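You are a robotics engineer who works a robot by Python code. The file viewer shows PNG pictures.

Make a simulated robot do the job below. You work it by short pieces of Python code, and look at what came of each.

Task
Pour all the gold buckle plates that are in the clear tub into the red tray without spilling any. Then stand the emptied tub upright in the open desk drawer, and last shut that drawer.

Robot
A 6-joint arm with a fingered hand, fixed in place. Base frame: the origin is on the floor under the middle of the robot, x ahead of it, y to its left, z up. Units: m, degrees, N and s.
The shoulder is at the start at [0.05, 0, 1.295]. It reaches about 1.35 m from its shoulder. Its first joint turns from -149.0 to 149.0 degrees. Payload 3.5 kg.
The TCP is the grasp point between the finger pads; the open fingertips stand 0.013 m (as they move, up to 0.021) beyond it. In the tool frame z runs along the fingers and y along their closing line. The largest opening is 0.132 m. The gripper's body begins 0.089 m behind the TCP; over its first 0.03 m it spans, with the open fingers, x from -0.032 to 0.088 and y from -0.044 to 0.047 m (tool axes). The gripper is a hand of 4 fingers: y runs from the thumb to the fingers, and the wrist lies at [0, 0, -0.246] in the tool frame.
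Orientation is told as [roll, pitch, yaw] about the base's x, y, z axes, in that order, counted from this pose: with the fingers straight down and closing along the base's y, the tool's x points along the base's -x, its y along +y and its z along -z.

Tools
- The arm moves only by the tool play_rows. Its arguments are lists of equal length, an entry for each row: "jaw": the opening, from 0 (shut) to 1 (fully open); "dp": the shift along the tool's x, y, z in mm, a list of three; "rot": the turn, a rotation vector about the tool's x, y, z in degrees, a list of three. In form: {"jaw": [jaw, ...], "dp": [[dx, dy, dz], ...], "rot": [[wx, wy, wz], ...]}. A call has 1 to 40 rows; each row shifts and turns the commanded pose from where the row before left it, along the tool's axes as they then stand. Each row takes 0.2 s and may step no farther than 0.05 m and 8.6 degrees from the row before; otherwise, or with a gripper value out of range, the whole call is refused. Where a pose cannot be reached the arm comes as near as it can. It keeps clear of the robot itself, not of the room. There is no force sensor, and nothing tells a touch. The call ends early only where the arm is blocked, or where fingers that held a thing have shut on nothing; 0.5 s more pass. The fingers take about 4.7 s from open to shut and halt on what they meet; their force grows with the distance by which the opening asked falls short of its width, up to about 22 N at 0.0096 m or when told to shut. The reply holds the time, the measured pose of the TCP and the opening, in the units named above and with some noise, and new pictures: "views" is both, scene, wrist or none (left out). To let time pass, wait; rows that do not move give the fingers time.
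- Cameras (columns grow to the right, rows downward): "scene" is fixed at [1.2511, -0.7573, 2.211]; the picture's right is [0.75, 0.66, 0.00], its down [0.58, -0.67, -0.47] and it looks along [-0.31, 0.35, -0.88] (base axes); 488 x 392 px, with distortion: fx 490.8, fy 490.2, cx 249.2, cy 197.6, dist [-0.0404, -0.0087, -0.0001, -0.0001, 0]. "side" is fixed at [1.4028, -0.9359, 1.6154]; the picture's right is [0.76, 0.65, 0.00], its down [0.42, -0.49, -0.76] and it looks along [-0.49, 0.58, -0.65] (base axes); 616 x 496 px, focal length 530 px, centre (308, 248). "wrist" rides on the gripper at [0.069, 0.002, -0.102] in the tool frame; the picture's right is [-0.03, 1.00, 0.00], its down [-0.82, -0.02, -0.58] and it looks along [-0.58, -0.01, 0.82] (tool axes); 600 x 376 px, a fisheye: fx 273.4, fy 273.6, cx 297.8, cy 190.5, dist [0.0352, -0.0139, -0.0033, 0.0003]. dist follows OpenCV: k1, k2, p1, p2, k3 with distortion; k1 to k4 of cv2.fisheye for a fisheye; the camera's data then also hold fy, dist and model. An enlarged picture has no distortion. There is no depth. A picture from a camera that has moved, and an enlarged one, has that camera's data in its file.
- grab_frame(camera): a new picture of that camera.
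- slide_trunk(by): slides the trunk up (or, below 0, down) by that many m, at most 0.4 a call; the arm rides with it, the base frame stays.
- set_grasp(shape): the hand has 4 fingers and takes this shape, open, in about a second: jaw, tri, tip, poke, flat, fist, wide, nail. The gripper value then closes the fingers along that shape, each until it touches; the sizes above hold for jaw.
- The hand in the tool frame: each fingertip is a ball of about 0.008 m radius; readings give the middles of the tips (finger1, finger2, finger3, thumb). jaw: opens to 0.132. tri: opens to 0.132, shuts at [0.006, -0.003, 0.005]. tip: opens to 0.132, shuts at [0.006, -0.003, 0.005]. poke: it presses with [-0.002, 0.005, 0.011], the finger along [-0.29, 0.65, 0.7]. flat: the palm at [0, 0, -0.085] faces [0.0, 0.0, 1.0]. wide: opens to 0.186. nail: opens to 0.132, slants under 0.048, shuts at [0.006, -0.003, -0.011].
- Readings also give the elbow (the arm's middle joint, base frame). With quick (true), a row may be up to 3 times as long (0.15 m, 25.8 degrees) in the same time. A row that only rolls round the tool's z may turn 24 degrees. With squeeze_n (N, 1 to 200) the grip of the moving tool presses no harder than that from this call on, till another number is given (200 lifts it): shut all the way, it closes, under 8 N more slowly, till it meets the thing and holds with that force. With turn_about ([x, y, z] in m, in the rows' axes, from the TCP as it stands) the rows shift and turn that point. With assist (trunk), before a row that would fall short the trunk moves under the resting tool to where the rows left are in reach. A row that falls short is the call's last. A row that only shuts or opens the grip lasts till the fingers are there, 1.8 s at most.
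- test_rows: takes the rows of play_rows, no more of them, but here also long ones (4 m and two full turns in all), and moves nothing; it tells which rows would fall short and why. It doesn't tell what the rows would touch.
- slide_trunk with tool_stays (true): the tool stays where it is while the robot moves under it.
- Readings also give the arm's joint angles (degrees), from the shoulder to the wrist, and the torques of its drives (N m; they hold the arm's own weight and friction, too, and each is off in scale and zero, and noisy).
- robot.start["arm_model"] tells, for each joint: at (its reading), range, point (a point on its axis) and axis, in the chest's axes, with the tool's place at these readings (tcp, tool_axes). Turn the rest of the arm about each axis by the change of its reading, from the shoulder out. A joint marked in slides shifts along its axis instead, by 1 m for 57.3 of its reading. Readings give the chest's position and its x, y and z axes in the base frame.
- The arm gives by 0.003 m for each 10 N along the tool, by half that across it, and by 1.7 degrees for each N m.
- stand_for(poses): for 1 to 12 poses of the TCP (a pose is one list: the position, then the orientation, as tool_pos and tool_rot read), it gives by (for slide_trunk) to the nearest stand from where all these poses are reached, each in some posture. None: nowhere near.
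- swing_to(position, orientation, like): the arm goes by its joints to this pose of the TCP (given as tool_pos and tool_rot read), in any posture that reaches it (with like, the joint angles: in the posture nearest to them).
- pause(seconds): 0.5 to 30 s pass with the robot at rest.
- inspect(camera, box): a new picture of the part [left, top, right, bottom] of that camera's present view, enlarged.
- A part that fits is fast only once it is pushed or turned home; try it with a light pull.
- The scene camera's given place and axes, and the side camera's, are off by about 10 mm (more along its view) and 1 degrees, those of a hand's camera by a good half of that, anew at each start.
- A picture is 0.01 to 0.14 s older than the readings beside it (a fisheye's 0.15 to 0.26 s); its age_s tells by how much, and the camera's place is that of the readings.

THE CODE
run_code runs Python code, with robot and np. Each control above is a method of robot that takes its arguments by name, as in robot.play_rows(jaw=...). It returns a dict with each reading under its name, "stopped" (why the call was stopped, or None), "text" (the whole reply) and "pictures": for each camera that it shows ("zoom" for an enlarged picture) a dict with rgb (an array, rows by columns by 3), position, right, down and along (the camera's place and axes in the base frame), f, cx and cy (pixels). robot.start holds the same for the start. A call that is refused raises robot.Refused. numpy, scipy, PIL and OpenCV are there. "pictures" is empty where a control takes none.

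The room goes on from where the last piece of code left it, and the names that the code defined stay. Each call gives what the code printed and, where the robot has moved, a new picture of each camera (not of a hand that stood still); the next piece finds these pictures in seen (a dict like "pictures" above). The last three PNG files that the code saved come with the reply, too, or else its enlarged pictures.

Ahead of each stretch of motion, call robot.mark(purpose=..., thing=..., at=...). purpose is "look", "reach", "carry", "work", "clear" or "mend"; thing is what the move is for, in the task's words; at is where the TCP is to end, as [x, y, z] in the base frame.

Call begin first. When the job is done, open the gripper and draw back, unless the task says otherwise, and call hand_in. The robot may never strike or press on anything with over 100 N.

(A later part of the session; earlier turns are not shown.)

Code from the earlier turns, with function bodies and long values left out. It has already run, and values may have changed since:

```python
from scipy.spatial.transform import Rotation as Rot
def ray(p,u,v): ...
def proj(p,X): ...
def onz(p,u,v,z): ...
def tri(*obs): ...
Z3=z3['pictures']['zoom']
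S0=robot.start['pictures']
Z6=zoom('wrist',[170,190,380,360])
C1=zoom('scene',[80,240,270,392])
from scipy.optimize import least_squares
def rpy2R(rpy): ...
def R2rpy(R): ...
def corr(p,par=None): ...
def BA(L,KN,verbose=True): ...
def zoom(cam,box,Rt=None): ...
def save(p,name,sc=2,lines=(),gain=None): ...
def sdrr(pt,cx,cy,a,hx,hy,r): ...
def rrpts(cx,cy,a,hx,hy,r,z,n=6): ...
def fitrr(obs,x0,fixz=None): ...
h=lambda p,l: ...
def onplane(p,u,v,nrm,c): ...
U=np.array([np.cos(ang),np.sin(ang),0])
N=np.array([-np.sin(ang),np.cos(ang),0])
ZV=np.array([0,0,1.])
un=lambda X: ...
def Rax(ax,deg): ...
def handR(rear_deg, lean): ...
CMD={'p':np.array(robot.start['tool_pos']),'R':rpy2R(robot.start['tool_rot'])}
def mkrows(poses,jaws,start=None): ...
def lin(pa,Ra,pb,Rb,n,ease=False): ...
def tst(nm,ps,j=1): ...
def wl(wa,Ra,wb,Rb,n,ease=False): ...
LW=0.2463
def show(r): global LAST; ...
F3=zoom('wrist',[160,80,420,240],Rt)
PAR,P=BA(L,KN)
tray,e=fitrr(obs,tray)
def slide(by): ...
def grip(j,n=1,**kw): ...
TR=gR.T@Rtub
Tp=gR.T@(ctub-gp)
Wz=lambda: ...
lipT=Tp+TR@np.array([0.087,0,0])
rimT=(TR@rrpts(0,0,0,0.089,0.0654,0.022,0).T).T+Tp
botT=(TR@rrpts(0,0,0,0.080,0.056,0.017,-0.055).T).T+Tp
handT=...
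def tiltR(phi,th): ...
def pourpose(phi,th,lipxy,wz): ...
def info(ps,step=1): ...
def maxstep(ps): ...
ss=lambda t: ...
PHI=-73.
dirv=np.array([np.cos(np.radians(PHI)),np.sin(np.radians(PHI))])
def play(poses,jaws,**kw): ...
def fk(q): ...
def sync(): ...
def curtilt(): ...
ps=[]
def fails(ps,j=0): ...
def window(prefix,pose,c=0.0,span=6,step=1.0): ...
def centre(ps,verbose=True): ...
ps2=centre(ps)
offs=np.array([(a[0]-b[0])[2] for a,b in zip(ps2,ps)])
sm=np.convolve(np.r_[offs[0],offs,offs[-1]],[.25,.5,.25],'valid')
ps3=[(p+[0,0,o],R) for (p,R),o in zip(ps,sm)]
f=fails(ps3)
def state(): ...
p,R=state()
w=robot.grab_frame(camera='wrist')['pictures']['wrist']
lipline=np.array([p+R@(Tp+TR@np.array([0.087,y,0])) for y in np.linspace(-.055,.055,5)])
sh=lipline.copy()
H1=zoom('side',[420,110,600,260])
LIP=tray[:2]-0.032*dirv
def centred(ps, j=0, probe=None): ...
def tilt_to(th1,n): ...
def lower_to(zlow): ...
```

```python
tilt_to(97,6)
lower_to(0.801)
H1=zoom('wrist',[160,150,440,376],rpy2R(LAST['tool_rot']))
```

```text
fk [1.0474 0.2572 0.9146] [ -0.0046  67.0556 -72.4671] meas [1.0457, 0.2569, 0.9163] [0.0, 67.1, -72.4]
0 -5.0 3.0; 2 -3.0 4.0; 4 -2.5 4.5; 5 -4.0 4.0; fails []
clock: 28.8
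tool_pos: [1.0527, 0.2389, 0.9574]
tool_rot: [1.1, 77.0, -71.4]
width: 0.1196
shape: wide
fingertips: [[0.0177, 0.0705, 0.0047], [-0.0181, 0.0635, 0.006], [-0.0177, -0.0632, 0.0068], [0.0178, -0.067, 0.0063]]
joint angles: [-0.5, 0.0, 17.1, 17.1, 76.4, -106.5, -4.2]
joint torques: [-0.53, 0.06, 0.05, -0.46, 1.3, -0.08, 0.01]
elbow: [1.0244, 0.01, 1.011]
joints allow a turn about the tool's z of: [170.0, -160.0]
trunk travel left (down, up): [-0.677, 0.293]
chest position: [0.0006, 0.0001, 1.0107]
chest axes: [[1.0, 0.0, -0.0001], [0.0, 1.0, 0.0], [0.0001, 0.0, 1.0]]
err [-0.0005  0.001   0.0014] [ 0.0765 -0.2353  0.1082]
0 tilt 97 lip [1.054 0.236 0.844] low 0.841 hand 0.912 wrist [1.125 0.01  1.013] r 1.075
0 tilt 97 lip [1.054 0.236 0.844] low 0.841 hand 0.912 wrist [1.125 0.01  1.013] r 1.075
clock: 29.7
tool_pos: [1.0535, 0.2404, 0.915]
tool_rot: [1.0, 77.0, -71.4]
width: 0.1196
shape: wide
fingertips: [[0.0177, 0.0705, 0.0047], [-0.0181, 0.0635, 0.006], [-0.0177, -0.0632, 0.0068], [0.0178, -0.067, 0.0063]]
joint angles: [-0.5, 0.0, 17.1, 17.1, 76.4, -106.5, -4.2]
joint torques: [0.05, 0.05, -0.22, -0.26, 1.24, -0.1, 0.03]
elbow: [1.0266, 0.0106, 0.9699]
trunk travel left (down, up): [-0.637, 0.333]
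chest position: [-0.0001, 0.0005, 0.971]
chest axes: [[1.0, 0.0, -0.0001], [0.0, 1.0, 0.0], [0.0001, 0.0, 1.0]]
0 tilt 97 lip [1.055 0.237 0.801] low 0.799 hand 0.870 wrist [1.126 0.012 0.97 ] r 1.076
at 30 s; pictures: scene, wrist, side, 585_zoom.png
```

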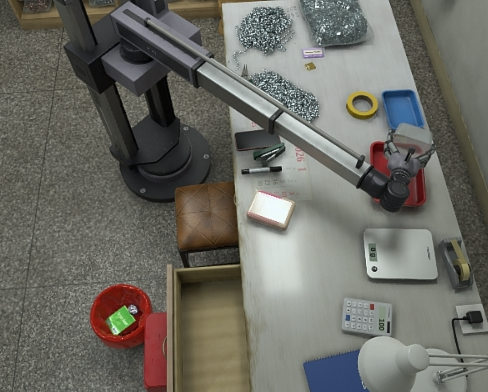

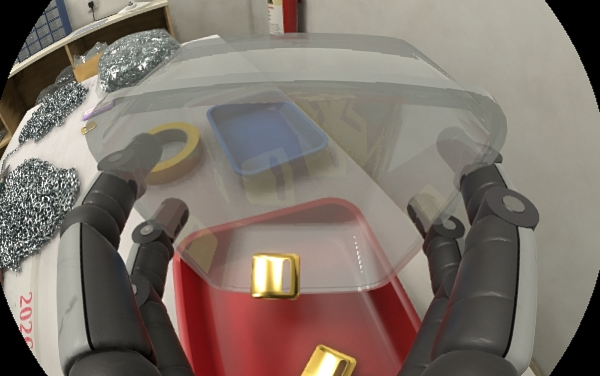

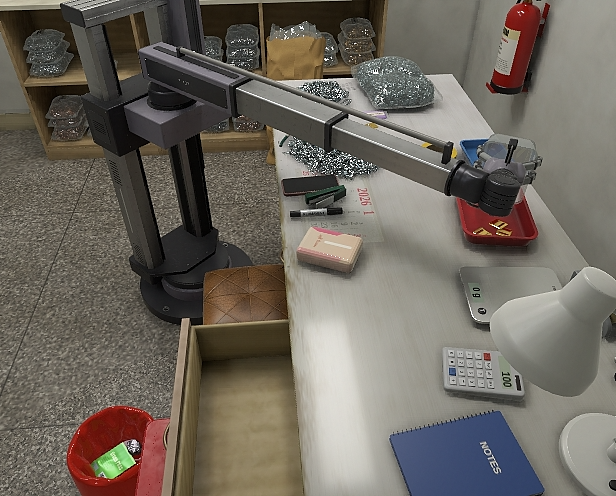

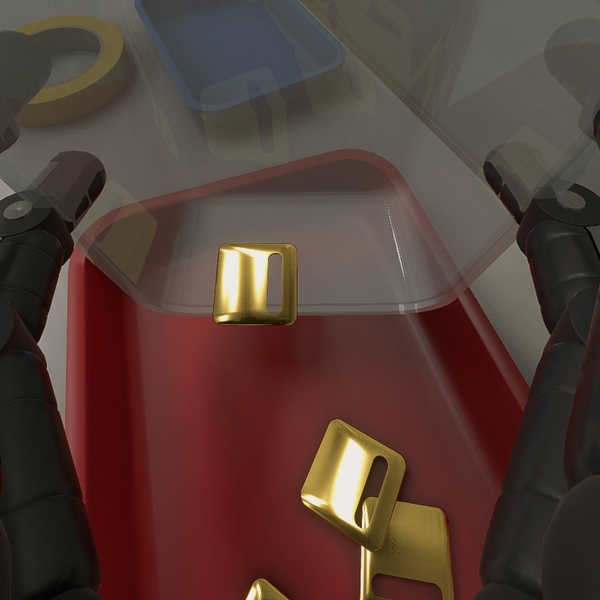

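```python
tilt_to(108,6)
H1=zoom('wrist',[160,150,440,376],rpy2R(LAST['tool_rot']))
```

```text
fk [1.055  0.2383 0.9154] [  1.1726  76.9674 -71.3494] meas [1.0535, 0.2404, 0.915] [1.0, 77.0, -71.4]
0 -5.0 3.0; 2 -3.0 4.0; 4 -2.5 4.5; 5 -5.0 4.0; fails []
clock: 31.2
tool_pos: [1.0584, 0.2147, 0.9633]
tool_rot: [-3.1, 88.0, -75.5]
width: 0.1196
shape: wide
fingertips: [[0.0177, 0.0705, 0.0047], [-0.0181, 0.0635, 0.006], [-0.0177, -0.0632, 0.0068], [0.0178, -0.067, 0.0063]]
joint angles: [1.0, 0.0, 17.3, 17.3, 87.8, -108.5, -0.6]
joint torques: [-0.23, 0.05, 0.02, -0.09, 1.17, -0.01, 0.02]
elbow: [1.0336, -0.0181, 0.975]
joints allow a turn about the tool's z of: [170.0, -170.0]
trunk travel left (down, up): [-0.637, 0.333]
chest position: [-0.0002, 0.0004, 0.9714]
chest axes: [[1.0, 0.0, 0.0001], [0.0, 1.0, 0.0], [-0.0001, 0.0, 1.0]]
err [-0.0014 -0.0024  0.0017] [-0.0297  0.104   0.1781]
0 tilt 108 lip [1.053 0.232 0.851] low 0.849 hand 0.895 wrist [ 1.133 -0.02   0.972] r 1.083
at 31 s; pictures: scene, wrist, side, 641_zoom.png
```

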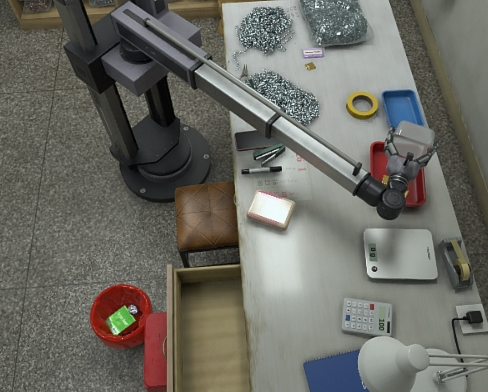

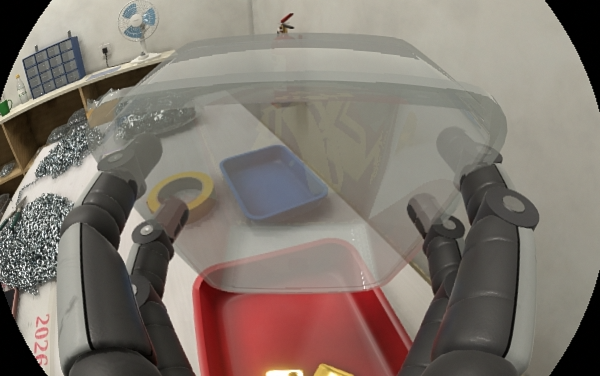

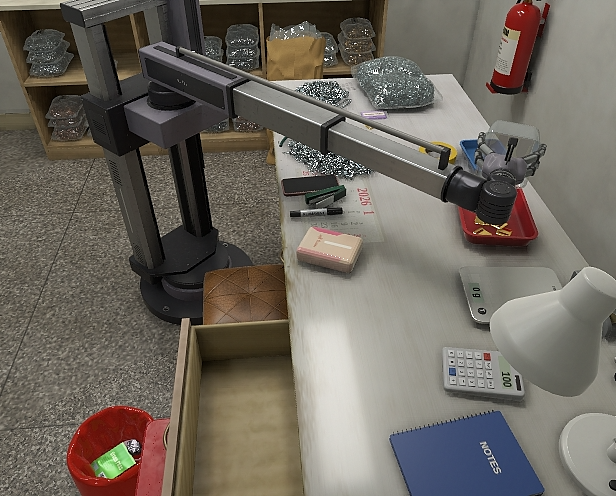

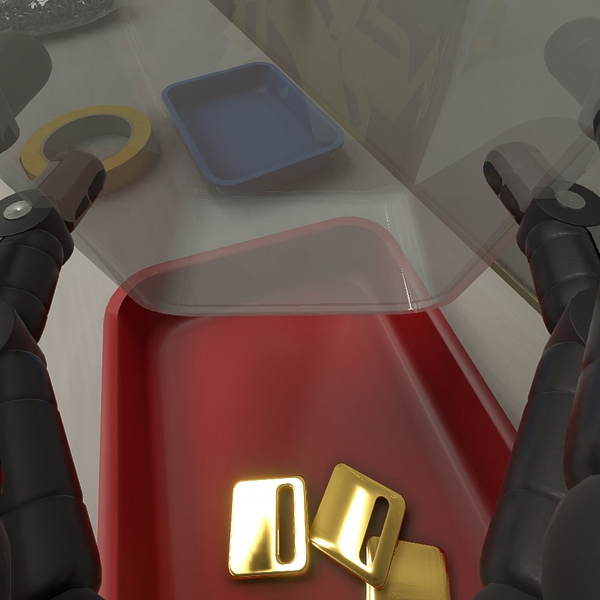

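```python
robot.mark(purpose='carry',thing='emptied clear tub to the open desk drawer',at=[0.915,-0.56,0.64])
r=slide(0.195)
H1=zoom('side',[440,160,560,260])
cz6=corr(Z6);cc1=corr(C1);cz3=corr(Z3);cf3=corr(F3)
print('front',un(P['dr1']),un(P['dr2']),un(P['dr3']),'desk corner',un(P['deskc']))
print('desk edge',[un(onz(cz3,u,v,0.76)) for u,v in[(409,2),(423,190),(449,494)]],[un(onz(cc1,u,v,0.76)) for u,v in[(409,2),(438,390)]],[un(onz(cf3,u,v,0.76)) for u,v in[(2,128),(300,270)]])
print('floor corner',un(tri((cc1,262,111),(cz3,204,171),(cf3,121,232))[0]))
print('inner top corner',un(tri((cc1,252,84),(cz3,191,97),(cf3,84,297))[0]))
print('far floor corner',un(onz(cf3,386,348,0.601)))
print('floor line',un(onz(cz3,183,494,0.601)),un(onz(cc1,264,390,0.601)))
```

```text
clock: 33.9
tool_pos: [1.0582, 0.2164, 1.1567]
tool_rot: [-3.6, 87.9, -76.0]
width: 0.1196
shape: wide
fingertips: [[0.0177, 0.0705, 0.0047], [-0.0181, 0.0635, 0.006], [-0.0177, -0.0632, 0.0068], [0.0178, -0.067, 0.0063]]
joint angles: [1.0, 0.0, 17.3, 17.3, 87.8, -108.5, -0.6]
joint torques: [0.12, 0.05, -0.04, -0.1, 1.28, -0.02, 0.06]
elbow: [1.0324, -0.0166, 1.1637]
trunk travel left (down, up): [-0.832, 0.138]
chest position: [0.0011, 0.0012, 1.1666]
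chest axes: [[1.0, 0.0, -0.0001], [0.0, 1.0, 0.0], [0.0001, 0.0, 1.0]]
front [0.8513 0.1112 0.726 ] [0.8516 0.1275 0.7255] [1.349  0.1116 0.7247] desk corner [1.3659 0.3471 0.7604]
desk edge [array([0.8211, 0.3475, 0.76  ]), array([1.0334, 0.3459, 0.76  ]), array([1.2782, 0.3462, 0.76  ])] [array([0.8027, 0.3472, 0.76  ]), array([1.2609, 0.3473, 0.76  ])] [array([0.7734, 0.3457, 0.76  ]), array([1.0253, 0.3438, 0.76  ])]
floor corner [0.8834 0.1434 0.6074]
inner top corner [0.8753 0.1418 0.7122]
far floor corner [1.3084 0.1404 0.601 ]
floor line [1.1888 0.1415 0.601 ] [1.2267 0.1388 0.601 ]
at 34 s; pictures: scene, wrist, side, 644_zoom.png
```

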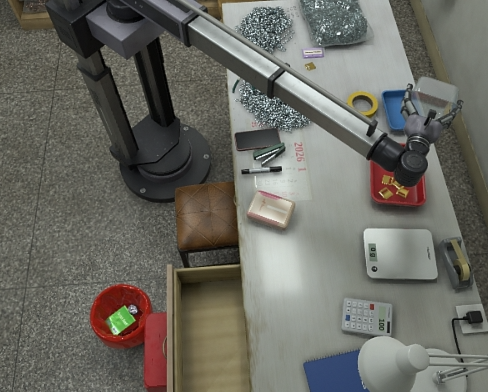

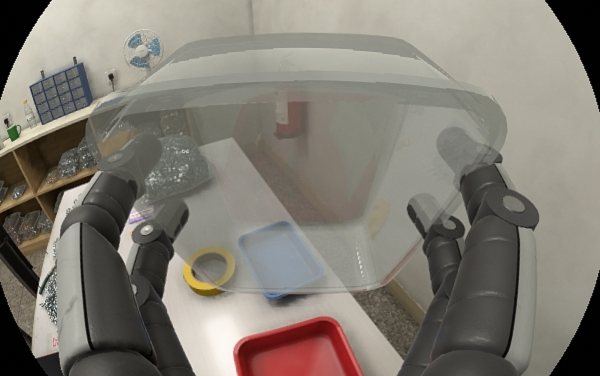

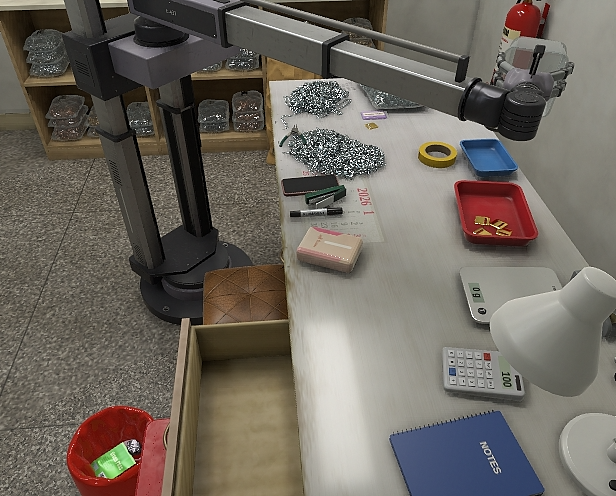

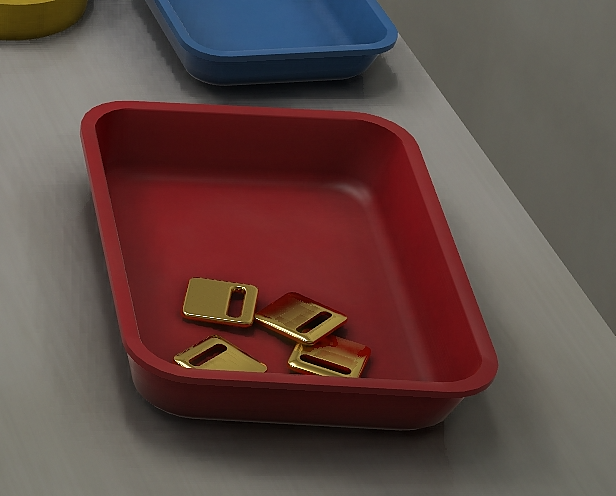

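```python
sync(); phi0,th0=curtilt(); print(phi0,th0)
w0=CMD['p']-LW*CMD['R'][:,2]
Rp=tiltR(-44.7,0); cpl=1.08*U+0.244*N
pp=cpl-Rp@Tp; wp=pp-LW*Rp[:,2]; wp[2]=w0[2]
n=26; ps=[]
for i in range(1,n+1):
    s_=ss(i/n); R=tiltR(phi0+(-44.7-phi0)*ss((i-6)/(n-6)),th0*(1-ss(i/24))); w=w0+(wp-w0)*s_
    ps.append((w+LW*R[:,2],R))
info(ps,3); print(maxstep(ps))
q=centred(ps,probe=[0,4,8,12,16,20,25])
if q:
    robot.mark(purpose='carry',thing='emptied clear tub to the open desk drawer',at=[round(pp[0],3),round(pp[1],3),0.64])
    r=play(q,0.0); p,R=state(); print(un(p),un(p+R@Tp))
```

```text
fk [1.0597 0.2158 1.1576] [ -2.6424  87.9115 -75.1335] meas [1.0582, 0.2164, 1.1567] [-3.6, 87.9, -76.0]
-72.31743145911611 107.90896597411218
0 tilt 107 lip [1.05  0.229 1.042] low 1.040 hand 1.088 wrist [ 1.132 -0.021  1.166] r 1.082
3 tilt 100 lip [1.04  0.183 1.009] low 1.007 hand 1.071 wrist [ 1.116 -0.05   1.166] r 1.067
6 tilt 86 lip [1.022 0.082 0.954] low 0.952 hand 1.044 wrist [ 1.085 -0.106  1.166] r 1.040
9 tilt 67 lip [ 1.    -0.067  0.902] low 0.887 hand 1.021 wrist [ 1.043 -0.181  1.166] r 1.009
12 tilt 47 lip [ 0.986 -0.243  0.876] low 0.844 hand 1.011 wrist [ 0.997 -0.264  1.166] r 0.983
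15 tilt 28 lip [ 0.989 -0.41   0.885] low 0.839 hand 1.006 wrist [ 0.95  -0.348  1.166] r 0.965
18 tilt 12 lip [ 1.    -0.539  0.916] low 0.863 hand 0.998 wrist [ 0.909 -0.422  1.166] r 0.957
21 tilt 2 lip [ 1.006 -0.617  0.945] low 0.890 hand 0.989 wrist [ 0.878 -0.479  1.166] r 0.956
24 tilt 0 lip [ 1.002 -0.646  0.952] low 0.897 hand 0.988 wrist [ 0.861 -0.508  1.166] r 0.957
25 tilt 0 lip [ 1.001 -0.647  0.952] low 0.897 hand 0.988 wrist [ 0.86  -0.51   1.166] r 0.957
(np.float64(55.3), np.float64(7.0))
0 -4.0 3.0; 4 -2.5 4.5; 8 -2.0 4.0; 12 -5.0 -1.0; 16 -4.0 0.0; 20 -3.0 -2.0; 25 -2.5 1.5; fails []
Traceback (most recent call last):
  File "code35", line 14, in <module>
    r=play(q,0.0); p,R=state(); print(un(p),un(p+R@Tp))
  File "code25", line 4, in play
    r=robot.play_rows(**mkrows(poses,jaws),**kw)
Refused: row 10 steps farther than a row can; nothing moved
at 34 s; pictures: scene, wrist, side
```

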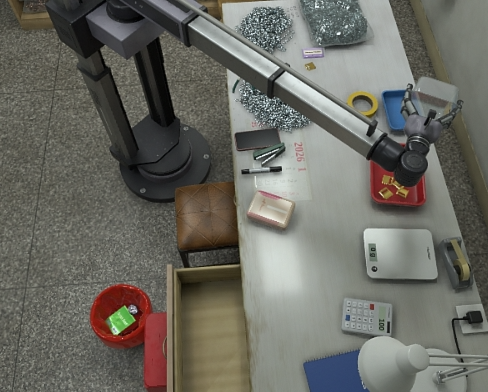

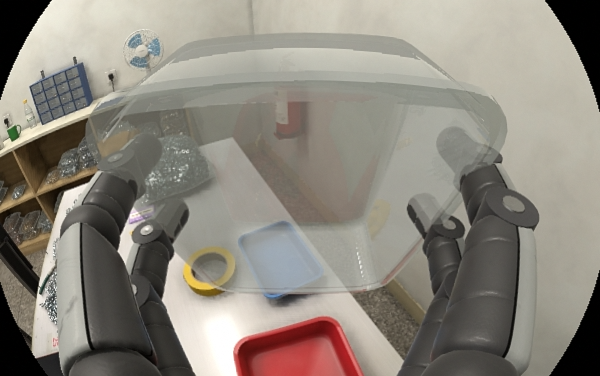

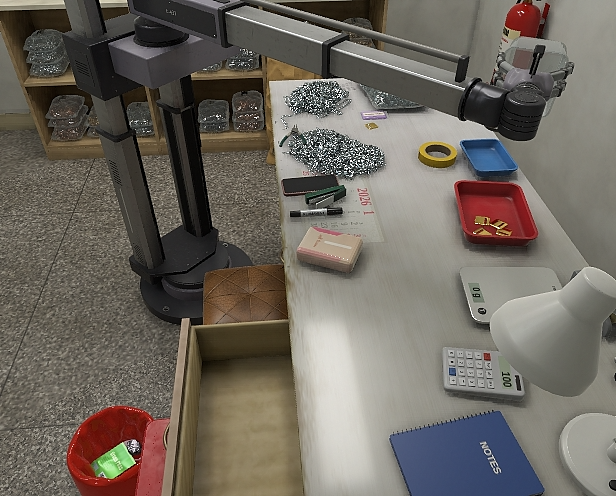

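```python
def ik(p,R,q0):
    def full(x): return [x[0],0,x[1],x[1],x[2],x[3],x[4]]
    def res(x):
        pp_,RR=fk(full(x)); return np.r_[(pp_-p)[:2]*10,Rot.from_matrix(RR@R.T).as_rotvec()]
    s=least_squares(res,[q0[0],q0[2],q0[4],q0[5],q0[6]]); return np.array(full(s.x))
q0=np.array(LAST['joint angles']); pT,RT=ps[-1]
q1=ik(pT,RT,[32,0,14,14,-20,-90,-75]); print(q1)
path=[fk(q0+(q1-q0)*t) for t in np.linspace(0,1,11)]; path=[(p+[0,0,LAST['chest position'][2]],R) for p,R in path]
info(path)
dl=min(np.linalg.norm((np.r_[rimT,botT,handT,[[0,0,-LW]]]@R.T+p)[:,:2]-[1.33,-0.43],axis=1).min() for p,R in path); print('lamp centre dist',dl)
assert dl>0.18
robot.mark(purpose='carry',thing='emptied clear tub to the open desk drawer',at=[round(pp[0],3),round(pp[1],3),0.64])
r=robot.swing_to(position=pT.round(4).tolist(),orientation=R2rpy(RT).round(2).tolist(),like=q1.round(1).tolist()); show(r)
sync(); p,R=state(); print(un(p),un(p+R@Tp))
```

```text
[ 32.1858   0.      13.6747  13.6747  -4.3601 -70.462  -77.1548]
0 tilt 108 lip [1.054 0.233 1.045] low 1.043 hand 1.090 wrist [ 1.134 -0.019  1.167] r 1.084
1 tilt 99 lip [1.083 0.163 1.006] low 1.000 hand 1.070 wrist [ 1.119 -0.077  1.167] r 1.071
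2 tilt 89 lip [1.107 0.082 0.971] low 0.961 hand 1.053 wrist [ 1.1   -0.133  1.167] r 1.059
3 tilt 79 lip [ 1.123 -0.008  0.942] low 0.927 hand 1.040 wrist [ 1.079 -0.188  1.167] r 1.046
4 tilt 69 lip [ 1.131 -0.104  0.921] low 0.892 hand 1.027 wrist [ 1.055 -0.241  1.167] r 1.033
5 tilt 58 lip [ 1.13  -0.204  0.909] low 0.867 hand 1.012 wrist [ 1.028 -0.292  1.167] r 1.021
6 tilt 47 lip [ 1.12  -0.303  0.905] low 0.852 hand 1.004 wrist [ 0.999 -0.34   1.167] r 1.008
7 tilt 36 lip [ 1.101 -0.399  0.908] low 0.849 hand 1.002 wrist [ 0.967 -0.386  1.167] r 0.995
8 tilt 24 lip [ 1.074 -0.49   0.919] low 0.856 hand 1.006 wrist [ 0.934 -0.43   1.167] r 0.983
9 tilt 12 lip [ 1.04  -0.573  0.934] low 0.873 hand 0.996 wrist [ 0.898 -0.471  1.167] r 0.970
10 tilt 0 lip [ 1.001 -0.647  0.953] low 0.898 hand 0.989 wrist [ 0.86  -0.51   1.167] r 0.957
lamp centre dist 0.19335430030275427
Traceback (most recent call last):
  File "code36", line 14, in <module>
    r=robot.swing_to(position=pT.round(4).tolist(),orientation=R2rpy(RT).round(2).tolist(),like=q1.round(1).tolist()); show(r)
Refused: it found no way there; nothing moved
at 34 s; pictures: scene, wrist, side
```

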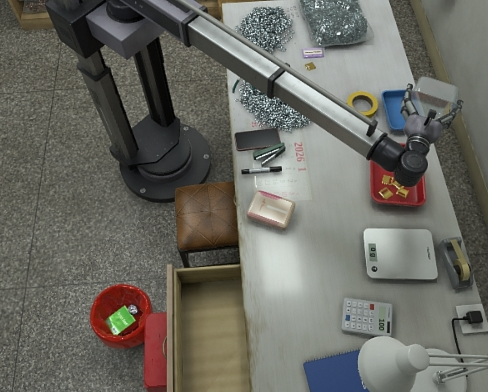

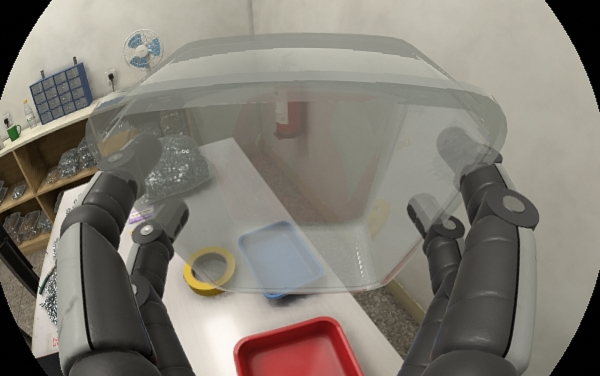

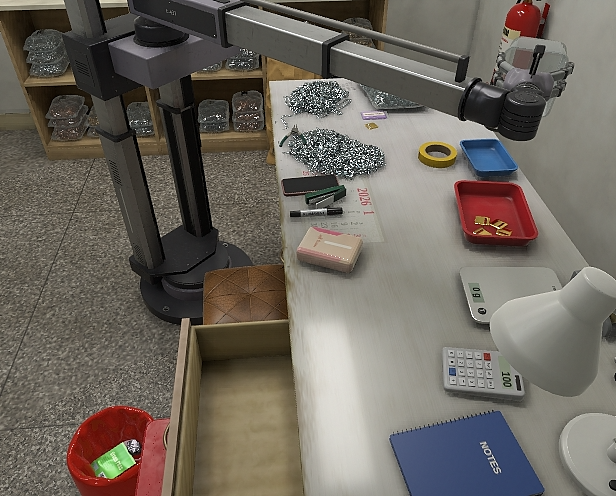

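```python
n=32; ps=[]
for i in range(1,n+1):
    s_=ss(i/n); R=tiltR(phi0+(-44.7-phi0)*ss((i-7)/(n-7)),th0*(1-ss(i/30))); w=w0+(wp-w0)*s_
    ps.append((w+LW*R[:,2],R))
print(maxstep(ps))
q=centred(ps,probe=[0,4,8,11,14,17,20,23,27,31])
if q:
    robot.mark(purpose='carry',thing='emptied clear tub to the open desk drawer',at=[round(pp[0],3),round(pp[1],3),0.64])
    r=play(q,0.0); p,R=state(); print(un(p),un(p+R@Tp))
```

```text
(np.float64(44.6), np.float64(5.6))
0 -4.0 3.0; 4 -2.5 4.5; 8 -2.0 4.0; 11 -3.0 3.0; 14 -5.0 0.0; 17 -5.5 -1.5; 20 -3.5 -1.5; 23 -4.5 0.5; 27 -3.0 1.0; 31 -3.0 1.0; fails []
!!! ENDED EARLY 11 None
clock: 36.4
tool_pos: [0.998, 0.0622, 1.0394]
tool_rot: [-0.3, 59.3, -71.2]
width: 0.1196
shape: wide
fingertips: [[0.0177, 0.0705, 0.0047], [-0.0181, 0.0635, 0.006], [-0.0177, -0.0632, 0.0068], [0.0178, -0.067, 0.0063]]
joint angles: [7.7, 0.0, 15.7, 15.7, 56.3, -112.9, -14.4]
joint torques: [-0.34, 0.05, -0.06, 0.01, 0.87, -0.36, 0.02]
elbow: [0.9701, -0.1233, 1.1694]
out of reach, approached as far as the arm can: row 11 (row 11: the arm can't take that pose from this posture; short by 0.027 m and 4.0 degrees)
joints allow a turn about the tool's z of: [180.0, -150.0]
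trunk travel left (down, up): [-0.832, 0.138]
chest position: [0.0011, 0.0012, 1.1664]
chest axes: [[1.0, -0.0001, -0.0002], [0.0001, 1.0, 0.0], [0.0002, 0.0, 1.0]]
err [0. 0. 0.] [0. 0. 0.]
0 tilt 79 lip [1.01  0.026 0.932] low 0.928 hand 1.034 wrist [ 1.067 -0.138  1.165] r 1.027
[0.6656 0.7462 1.0394] [0.6855 0.737  1.0175]
at 36 s; pictures: scene, wrist, side
```

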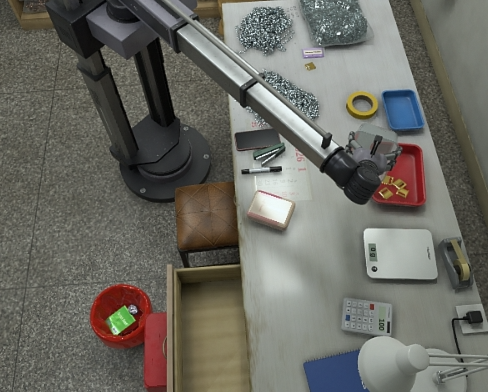

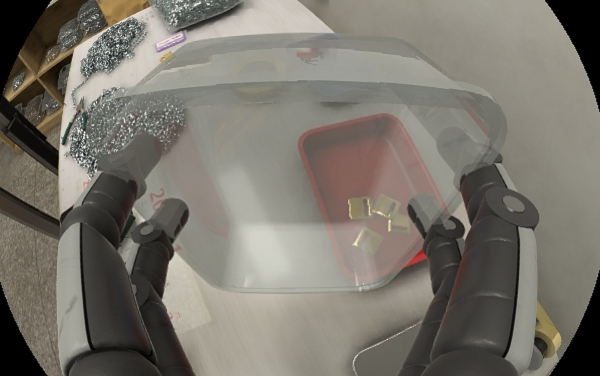

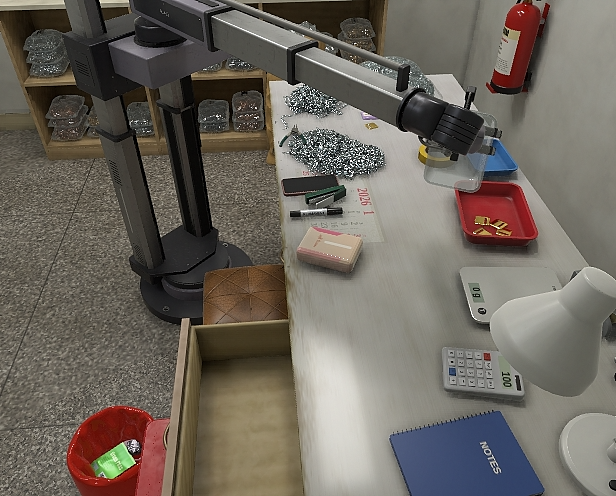

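```python
def jpath(pT,RT,qg,n,ease=True):
    q0=np.array(LAST['joint angles']); q1=ik(pT,RT,qg)
    out=[fk(q0+(q1-q0)*(ss(i/n) if ease else i/n)) for i in range(1,n+1)]
    return [(p+[0,0,Wz()],R) for p,R in out],q1
sync()
path,q1=jpath(pT,RT,q1,28)
info(path,4)
dl=min(np.linalg.norm((np.r_[rimT,botT,handT,[[0,0,-LW]]]@R.T+p)[:,:2]-[1.33,-0.43],axis=1).min() for p,R in path); print('lamp centre dist',dl,maxstep(path))
assert dl>0.18
robot.mark(purpose='carry',thing='emptied clear tub to the open desk drawer',at=[round(pp[0],3),round(pp[1],3),0.64])
done=False
for dz in [0,.5,-.5,1,-1,1.5,-1.5,2,-2,2.5,-2.5,3,-3,4,-4]:
    try:
        r=robot.swing_to(position=(path[-1][0]+[0,0,dz/1000]).round(5).tolist(),orientation=R2rpy(RT).round(3).tolist(),like=q1.round(1).tolist()); show(r); done=True; print('dz',dz); break
    except robot.Refused as e: pass
print(done)
if done: sync(); p,R=state(); print(un(p),un(p+R@Tp))
```

```text
fk [0.9992 0.0621 1.0405] [ -0.2456  59.2616 -71.0691] meas [0.998, 0.0622, 1.0394] [-0.3, 59.3, -71.2]
0 tilt 79 lip [1.012 0.024 0.932] low 0.928 hand 1.034 wrist [ 1.068 -0.139  1.166] r 1.028
4 tilt 74 lip [ 1.029 -0.025  0.917] low 0.906 hand 1.027 wrist [ 1.057 -0.173  1.166] r 1.022
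8 tilt 62 lip [ 1.054 -0.132  0.896] low 0.870 hand 1.019 wrist [ 1.032 -0.239  1.166] r 1.011
12 tilt 47 lip [ 1.068 -0.279  0.887] low 0.843 hand 1.002 wrist [ 0.994 -0.318  1.166] r 0.997
16 tilt 30 lip [ 1.059 -0.431  0.899] low 0.842 hand 1.000 wrist [ 0.948 -0.396  1.166] r 0.982
20 tilt 14 lip [ 1.033 -0.555  0.924] low 0.864 hand 0.998 wrist [ 0.902 -0.46   1.166] r 0.968
24 tilt 3 lip [ 1.008 -0.63   0.946] low 0.889 hand 0.989 wrist [ 0.869 -0.5    1.166] r 0.960
27 tilt 0 lip [ 1.001 -0.647  0.952] low 0.897 hand 0.988 wrist [ 0.86  -0.51   1.166] r 0.957
lamp centre dist 0.22669209160298476 (np.float64(36.7), np.float64(4.8))
clock: 39.2
tool_pos: [0.9203, -0.5702, 0.9354]
tool_rot: [0.0, -19.9, -44.4]
width: 0.1196
shape: wide
fingertips: [[0.0177, 0.0705, 0.0047], [-0.0181, 0.0635, 0.006], [-0.0177, -0.0632, 0.0068], [0.0178, -0.067, 0.0063]]
joint angles: [32.2, 0.0, 13.7, 13.7, -4.3, -70.6, -77.2]
joint torques: [-0.31, 0.04, -0.46, -0.17, -0.19, 0.39, 0.04]
elbow: [0.7727, -0.4564, 1.1673]
trunk travel left (down, up): [-0.832, 0.138]
chest position: [0.0005, 0.001, 1.1677]
chest axes: [[1.0, -0.0001, 0.0], [0.0001, 1.0, 0.0], [0.0, 0.0, 1.0]]
dz 0
True
fk [ 0.9208 -0.569   0.936 ] [  0.0155 -19.8529 -44.2674] meas [0.9203, -0.5702, 0.9354] [0.0, -19.9, -44.4]
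0 tilt 0 lip [ 1.001 -0.649  0.953] low 0.898 hand 0.989 wrist [ 0.86  -0.512  1.167] r 0.958
[1.0552 0.242  0.9354] [1.0808 0.2428 0.9528]
at 39 s; pictures: scene, wrist, side
```

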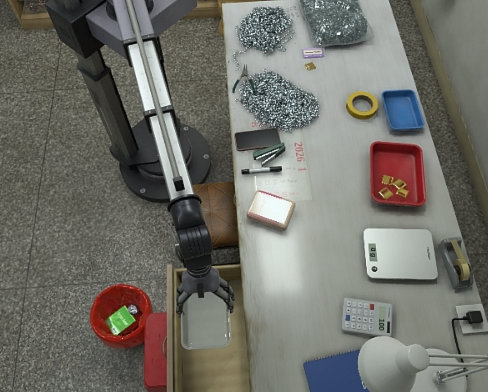

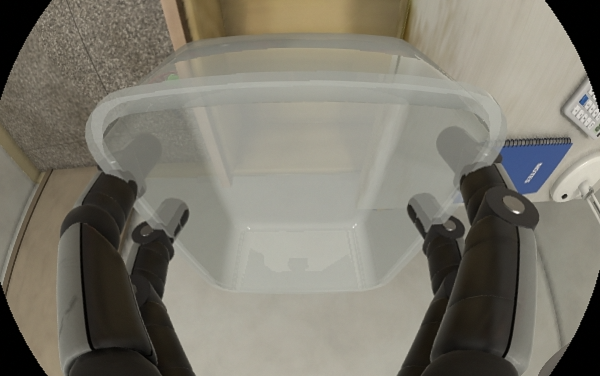

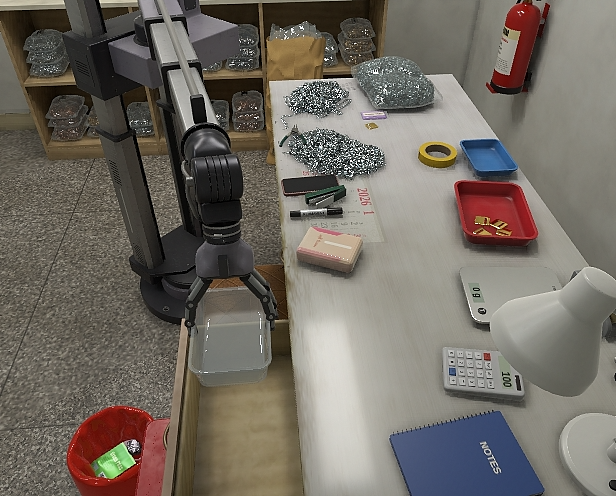

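```python
print('chest corner',un(tri((corr(S0['scene']),169,75),(corr(S0['side']),218,112))[0]))
for uv in [(121,232),(200,267),(290,306),(386,348)]: print(un(onplane(F3,*uv,N,0.141)))
Rt=rpy2R(LAST['tool_rot'])
K1=zoom('wrist',[150,0,450,220],Rt)
def box(u0,u1,n0,n1,z): return np.array([u*U+n*N+z*ZV for u,n in [(u0,n0),(u1,n0),(u1,n1),(u0,n1),(u0,n0)]])
save(K1,'k.png',1.6,[(box(0.88,1.315,0.141,0.40,0.603),'red'),(np.array([u*U+0.346*N+0.76*ZV for u in (0.95,1.365)]),'blue')],gain=(50,2))
save(F3,'f.png',2,[(box(0.88,1.315,0.141,0.40,0.603),'red')],gain=(10,2))
```

```text
chest corner [0.2189 0.1664 0.9035]
[0.8897 0.141  0.5978]
[0.9941 0.141  0.5995]
[1.132  0.141  0.6001]
[1.3078 0.141  0.6017]
at 39 s; pictures: k.png, f.png
```

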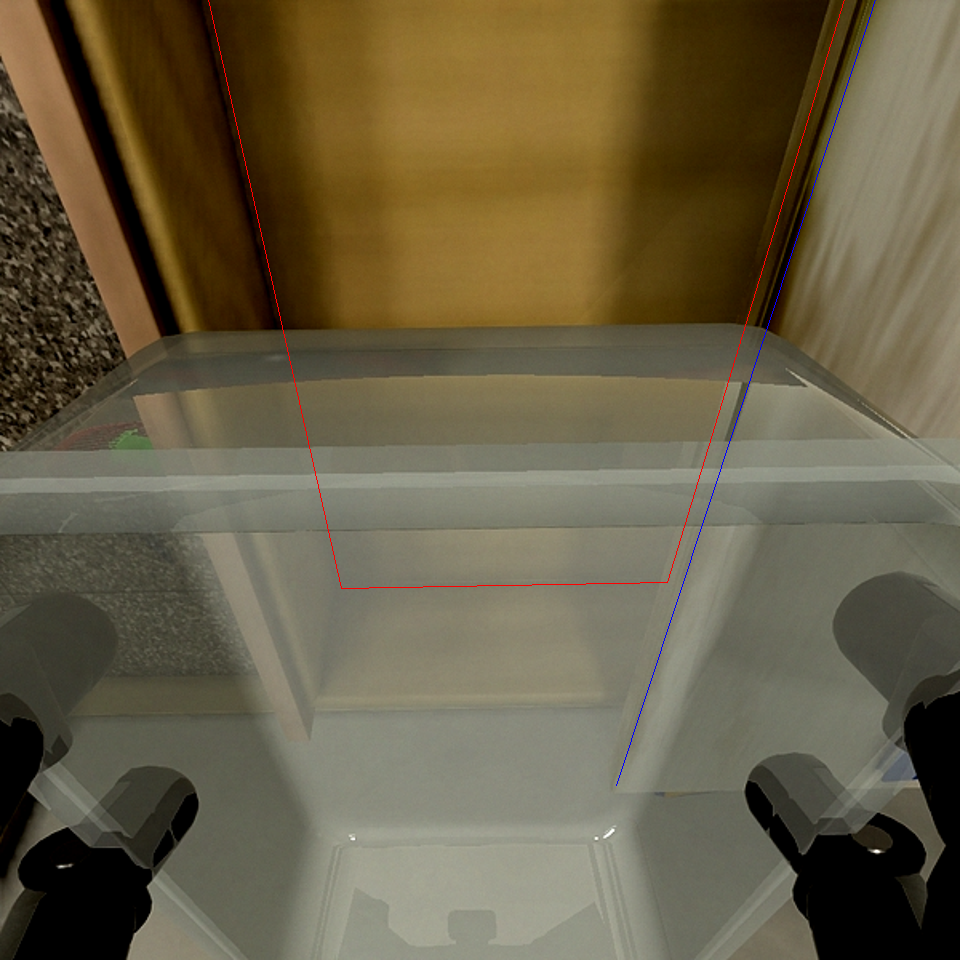

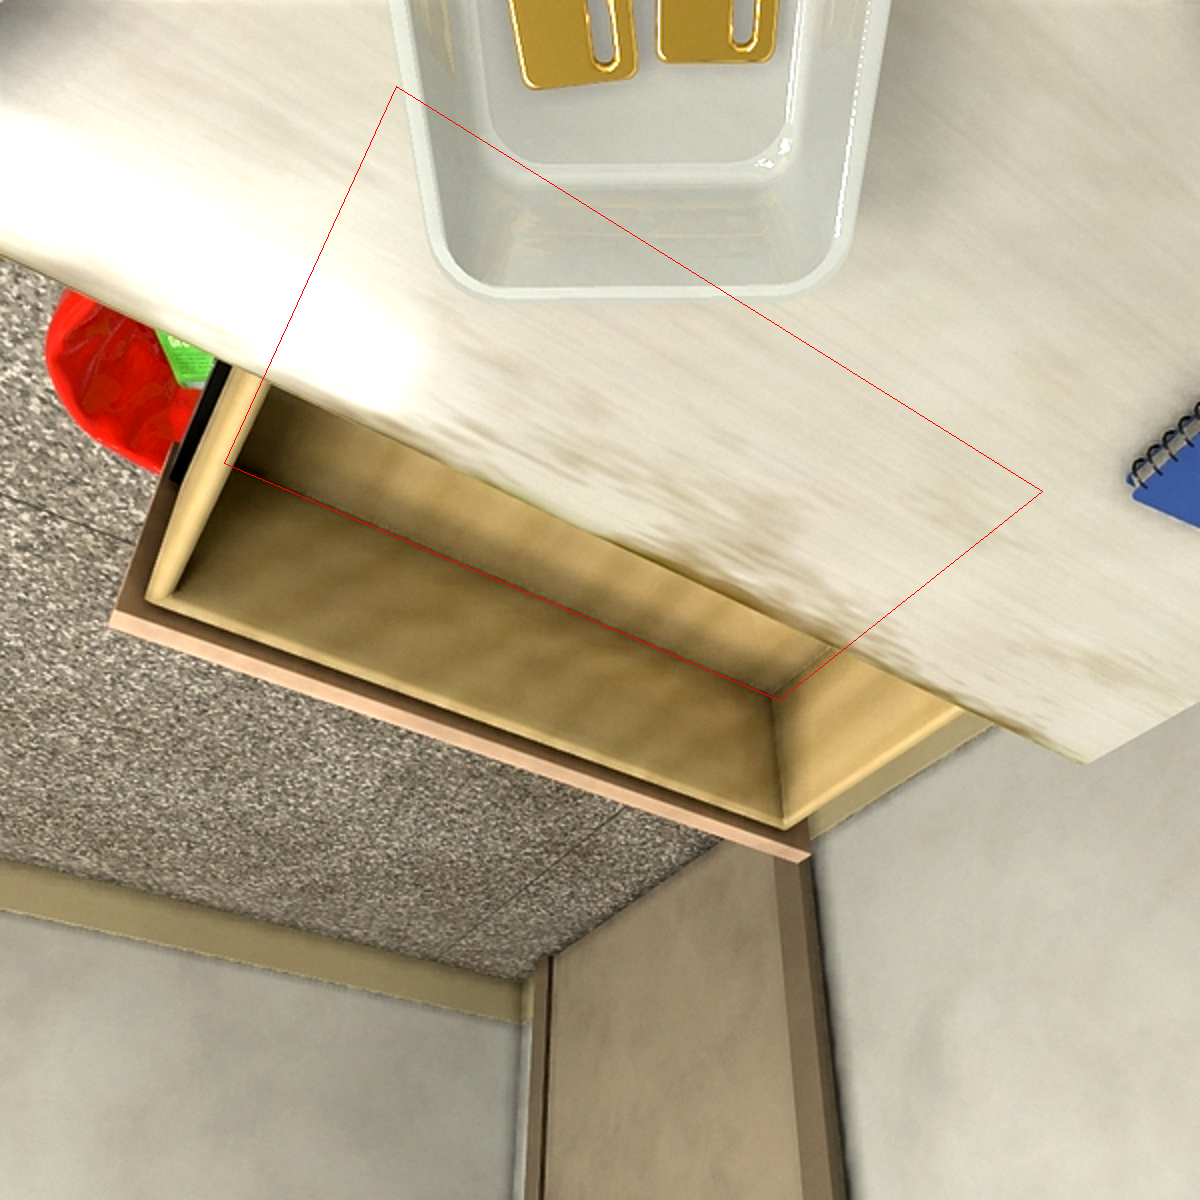

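```python
robot.mark(purpose='carry',thing='emptied clear tub to the open desk drawer',at=[0.920,-0.570,0.639])
r=slide(-0.2965); p,R=state(); print(un(p))
H1=zoom('side',[150,340,344,496]); H2=zoom('scene',[150,260,280,365])
```

```text
clock: 42.9
tool_pos: [0.9197, -0.5682, 0.6374]
tool_rot: [0.0, -20.0, -44.4]
width: 0.1196
shape: wide
fingertips: [[0.0177, 0.0705, 0.0047], [-0.0181, 0.0635, 0.006], [-0.0177, -0.0632, 0.0068], [0.0178, -0.067, 0.0063]]
joint angles: [32.2, 0.0, 13.7, 13.7, -4.3, -70.6, -77.1]
joint torques: [-0.18, 0.04, 0.25, 0.24, -0.1, 0.42, 0.0]
elbow: [0.7776, -0.4573, 0.8687]
trunk travel left (down, up): [-0.535, 0.435]
chest position: [0.0006, 0.0007, 0.8695]
chest axes: [[1.0, 0.0, -0.0001], [0.0, 1.0, 0.0], [0.0001, 0.0, 1.0]]
0 tilt 0 lip [ 1.    -0.647  0.655] low 0.600 hand 0.691 wrist [ 0.86  -0.509  0.869] r 0.956
[1.0534 0.243  0.6374]
at 43 s; pictures: scene, wrist, side, 879_zoom.png, 880_zoom.png
```

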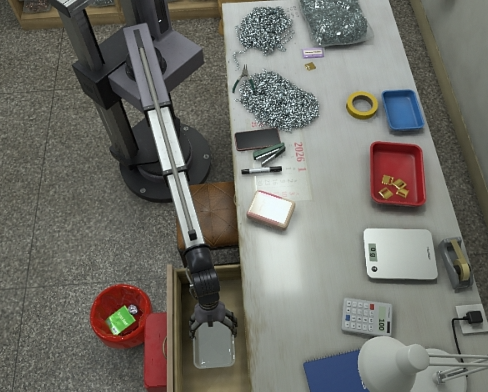

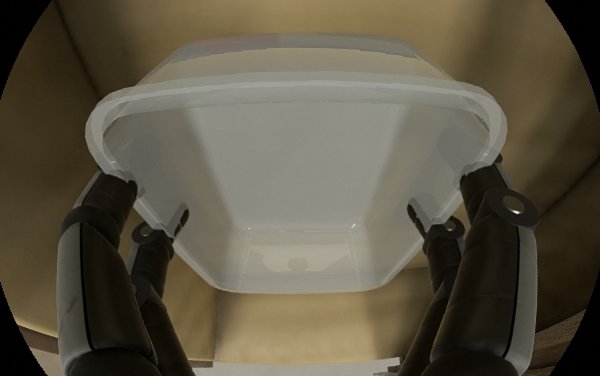

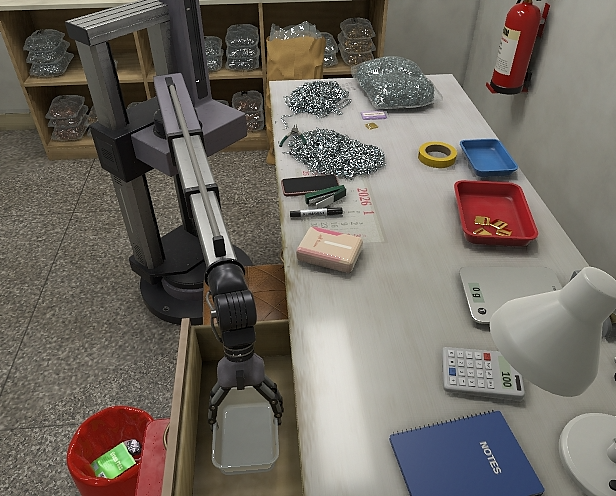

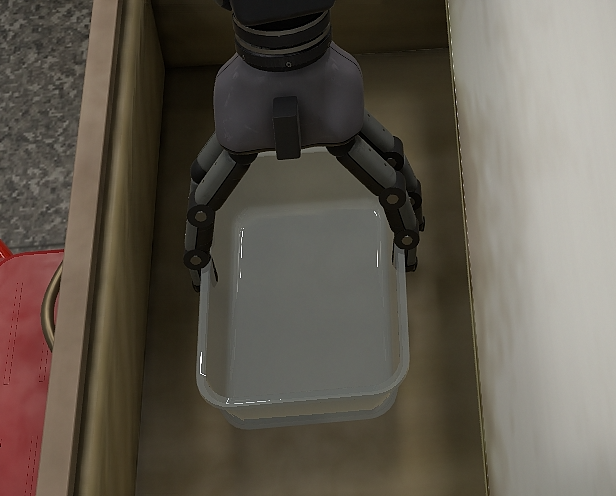

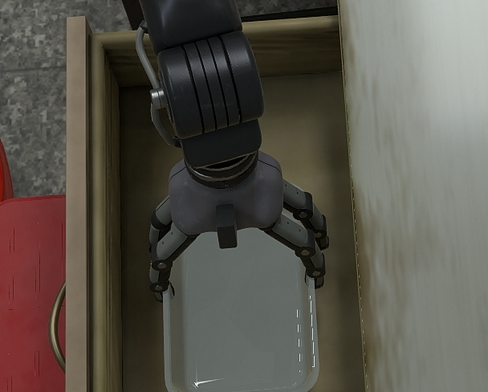

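```python
robot.mark(purpose='clear',thing='emptied clear tub in the drawer',at=[0.920,-0.570,0.78])
r=grip(0.78,1)
```

```text
clock: 44.5
tool_pos: [0.9198, -0.5696, 0.6377]
tool_rot: [0.0, -20.0, -44.4]
width: 0.1451
shape: wide
fingertips: [[0.0177, 0.0814, 0.001], [-0.0188, 0.0798, 0.0015], [-0.0184, -0.0807, 0.0016], [0.0174, -0.0812, 0.0016]]
joint angles: [32.2, 0.0, 13.7, 13.7, -4.3, -70.6, -77.1]
joint torques: [-0.17, 0.05, -0.01, -0.01, -0.09, 0.33, -0.01]
elbow: [0.7776, -0.4573, 0.8687]
joints allow a turn about the tool's z of: [250.0, -90.0]
trunk travel left (down, up): [-0.535, 0.435]
chest position: [0.0005, 0.0007, 0.8699]
chest axes: [[1.0, 0.0, 0.0], [0.0, 1.0, 0.0], [0.0, 0.0, 1.0]]
at 45 s; pictures: scene, wrist, side
```

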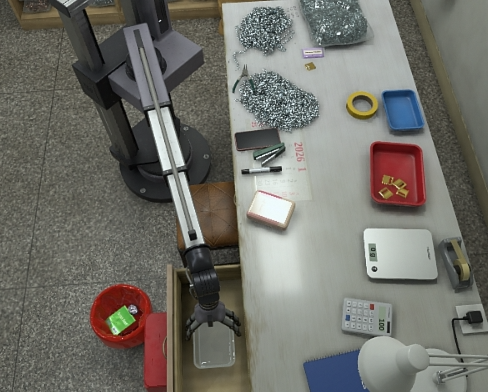

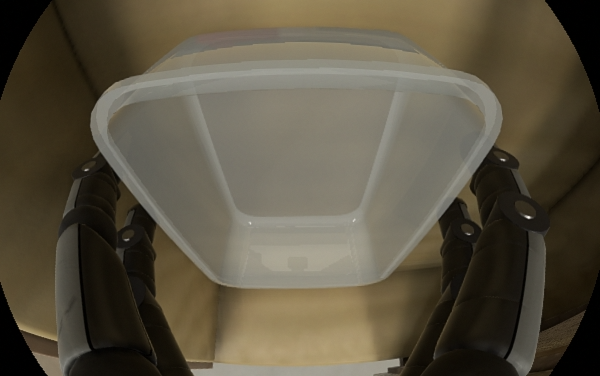

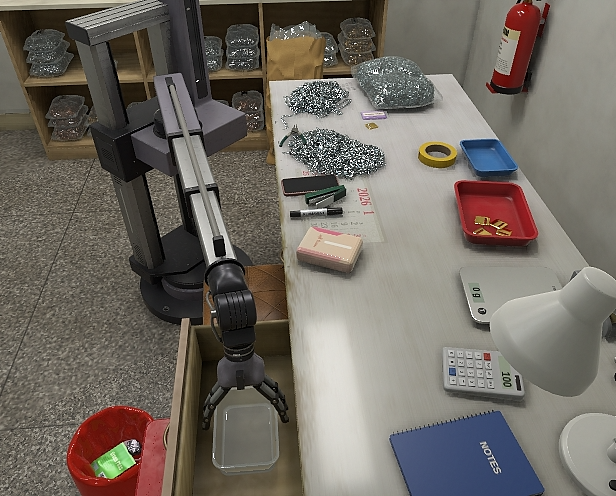

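```python
r=slide(0.14); sync()
Rs=handR(45.3,-75); pS=1.0*U+0.068*N
path,q1=jpath(pS,Rs,[55,0,14,14,75,-95,-5],22); print(q1,maxstep(path))
tipsT=np.array(LAST['fingertips'])
for p,R in path[::2]:
    T=np.array([un(x) for x in tipsT@R.T+p]); print(un(p).round(3),'n range',T[:,1].min().round(3),T[:,1].max().round(3),'zmin',T[:,2].min().round(3))
q=centred(path,probe=[0,4,8,11,14,17,21])
H1=zoom('side',[150,340,344,496])
```

```text
clock: 46.7
tool_pos: [0.9201, -0.5695, 0.7784]
tool_rot: [0.0, -19.9, -44.4]
width: 0.1453
shape: wide
fingertips: [[0.0177, 0.0814, 0.001], [-0.0188, 0.0798, 0.0015], [-0.0183, -0.0799, 0.0007], [0.0174, -0.0812, 0.0016]]
joint angles: [32.2, 0.0, 13.7, 13.7, -4.3, -70.6, -77.1]
joint torques: [-0.22, 0.05, -0.17, -0.17, -0.12, 0.41, 0.0]
elbow: [0.775, -0.4575, 1.0106]
trunk travel left (down, up): [-0.675, 0.295]
chest position: [0.0004, -0.001, 1.0094]
chest axes: [[1.0, 0.0, 0.0], [0.0, 1.0, 0.0], [0.0, 0.0, 1.0]]
fk [ 0.9208 -0.569   0.7777] [  0.0516 -19.8528 -44.3737] meas [0.9201, -0.5695, 0.7784] [0.0, -19.9, -44.4]
[  56.7036    0.       14.4938   14.4938   74.6802 -101.5908   -3.1484] (np.float64(21.5), np.float64(8.8))
[1.054 0.242 0.778] n range 0.161 0.324 zmin 0.769
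[1.051 0.236 0.775] n range 0.155 0.319 zmin 0.762
[1.045 0.226 0.773] n range 0.145 0.308 zmin 0.752
[1.038 0.213 0.777] n range 0.136 0.291 zmin 0.748
[1.03  0.198 0.788] n range 0.132 0.266 zmin 0.752
[1.024 0.181 0.809] n range 0.13 0.234 zmin 0.768
[1.018 0.16  0.838] n range 0.124 0.196 zmin 0.798
[1.013 0.134 0.872] n range 0.113 0.157 zmin 0.836
[1.008 0.108 0.904] n range 0.095 0.121 zmin 0.876
[1.003 0.084 0.929] n range 0.078 0.092 zmin 0.907
[1.    0.07  0.944] n range 0.066 0.076 zmin 0.926
0 -3.0 3.0; 4 -2.0 3.0; 8 -1.5 2.5; 11 -4.5 1.5; 14 -5.5 1.5; 17 -4.0 3.0; 21 -5.5 2.5; fails []
at 47 s; pictures: scene, wrist, side, 977_zoom.png
```

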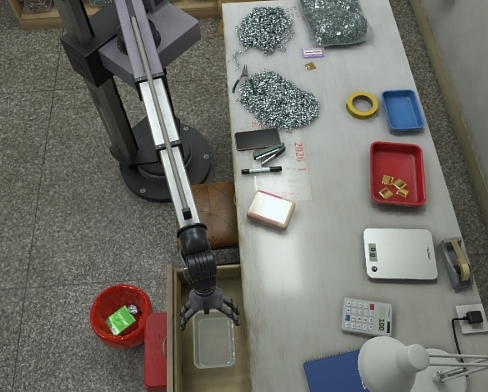

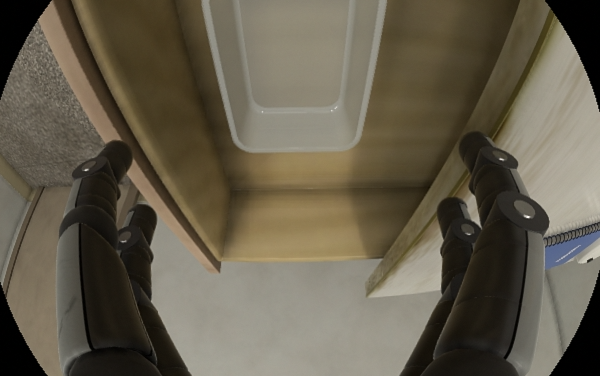

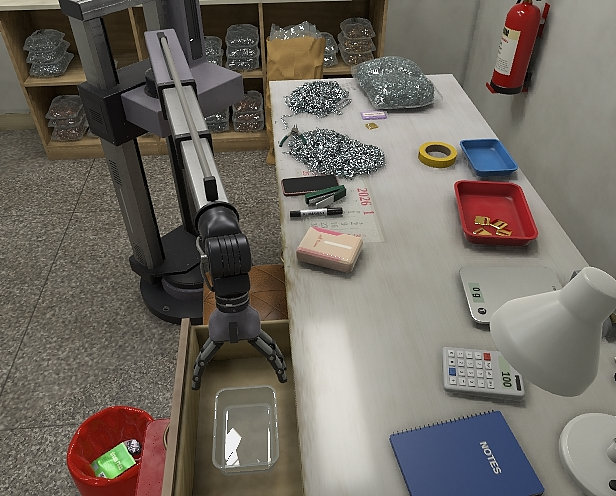

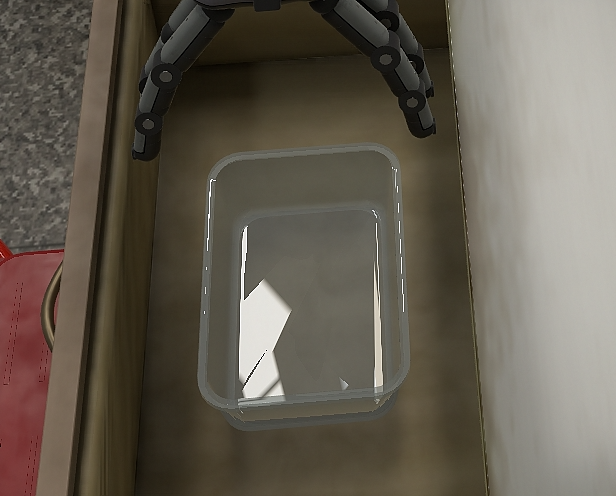

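```python
path,q1=jpath(pS,Rs,q1,25); print(maxstep(path))
q=centred(path,j=0,probe=[0,5,9,12,15,19,24]); assert q
robot.mark(purpose='reach',thing='front of the open desk drawer',at=[round(pS[0],3),round(pS[1],3),0.655])
r=play(q,0.0); sync(); print(un(CMD['p']))
```

```text
(np.float64(19.0), np.float64(7.7))
0 -3.0 3.0; 5 -2.0 3.0; 9 -2.5 2.5; 12 -3.0 2.0; 15 -5.5 0.5; 19 -4.5 2.5; 24 -6.0 2.0; fails []
clock: 52.1
tool_pos: [0.76, -0.6547, 0.9453]
tool_rot: [0.6, 74.8, -133.9]
width: 0.0001
shape: wide
fingertips: [[0.0178, 0.0056, 0.0063], [-0.0185, 0.0053, 0.0065], [-0.0179, -0.0079, 0.0065], [0.0173, -0.0082, 0.0048]]
joint angles: [56.7, 0.0, 14.5, 14.5, 74.5, -101.6, -3.4]
joint torques: [0.16, 0.05, -0.1, -0.09, 1.07, -0.12, -0.03]
elbow: [0.5395, -0.7421, 1.0106]
joints allow a turn about the tool's z of: [170.0, -160.0]
trunk travel left (down, up): [-0.675, 0.295]
chest position: [0.0004, -0.001, 1.0097]
chest axes: [[1.0, 0.0, 0.0], [0.0, 1.0, 0.0], [0.0, 0.0, 1.0]]
err [0.0014 0.0004 0.0014] [-0.2523  0.0278  0.2207]
fk [ 0.7586 -0.6553  0.9452] [   0.7754   74.8229 -133.8734] meas [0.76, -0.6547, 0.9453] [0.6, 74.8, -133.9]
[1.0004 0.0685 0.9452]
at 52 s; pictures: scene, wrist, side
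```

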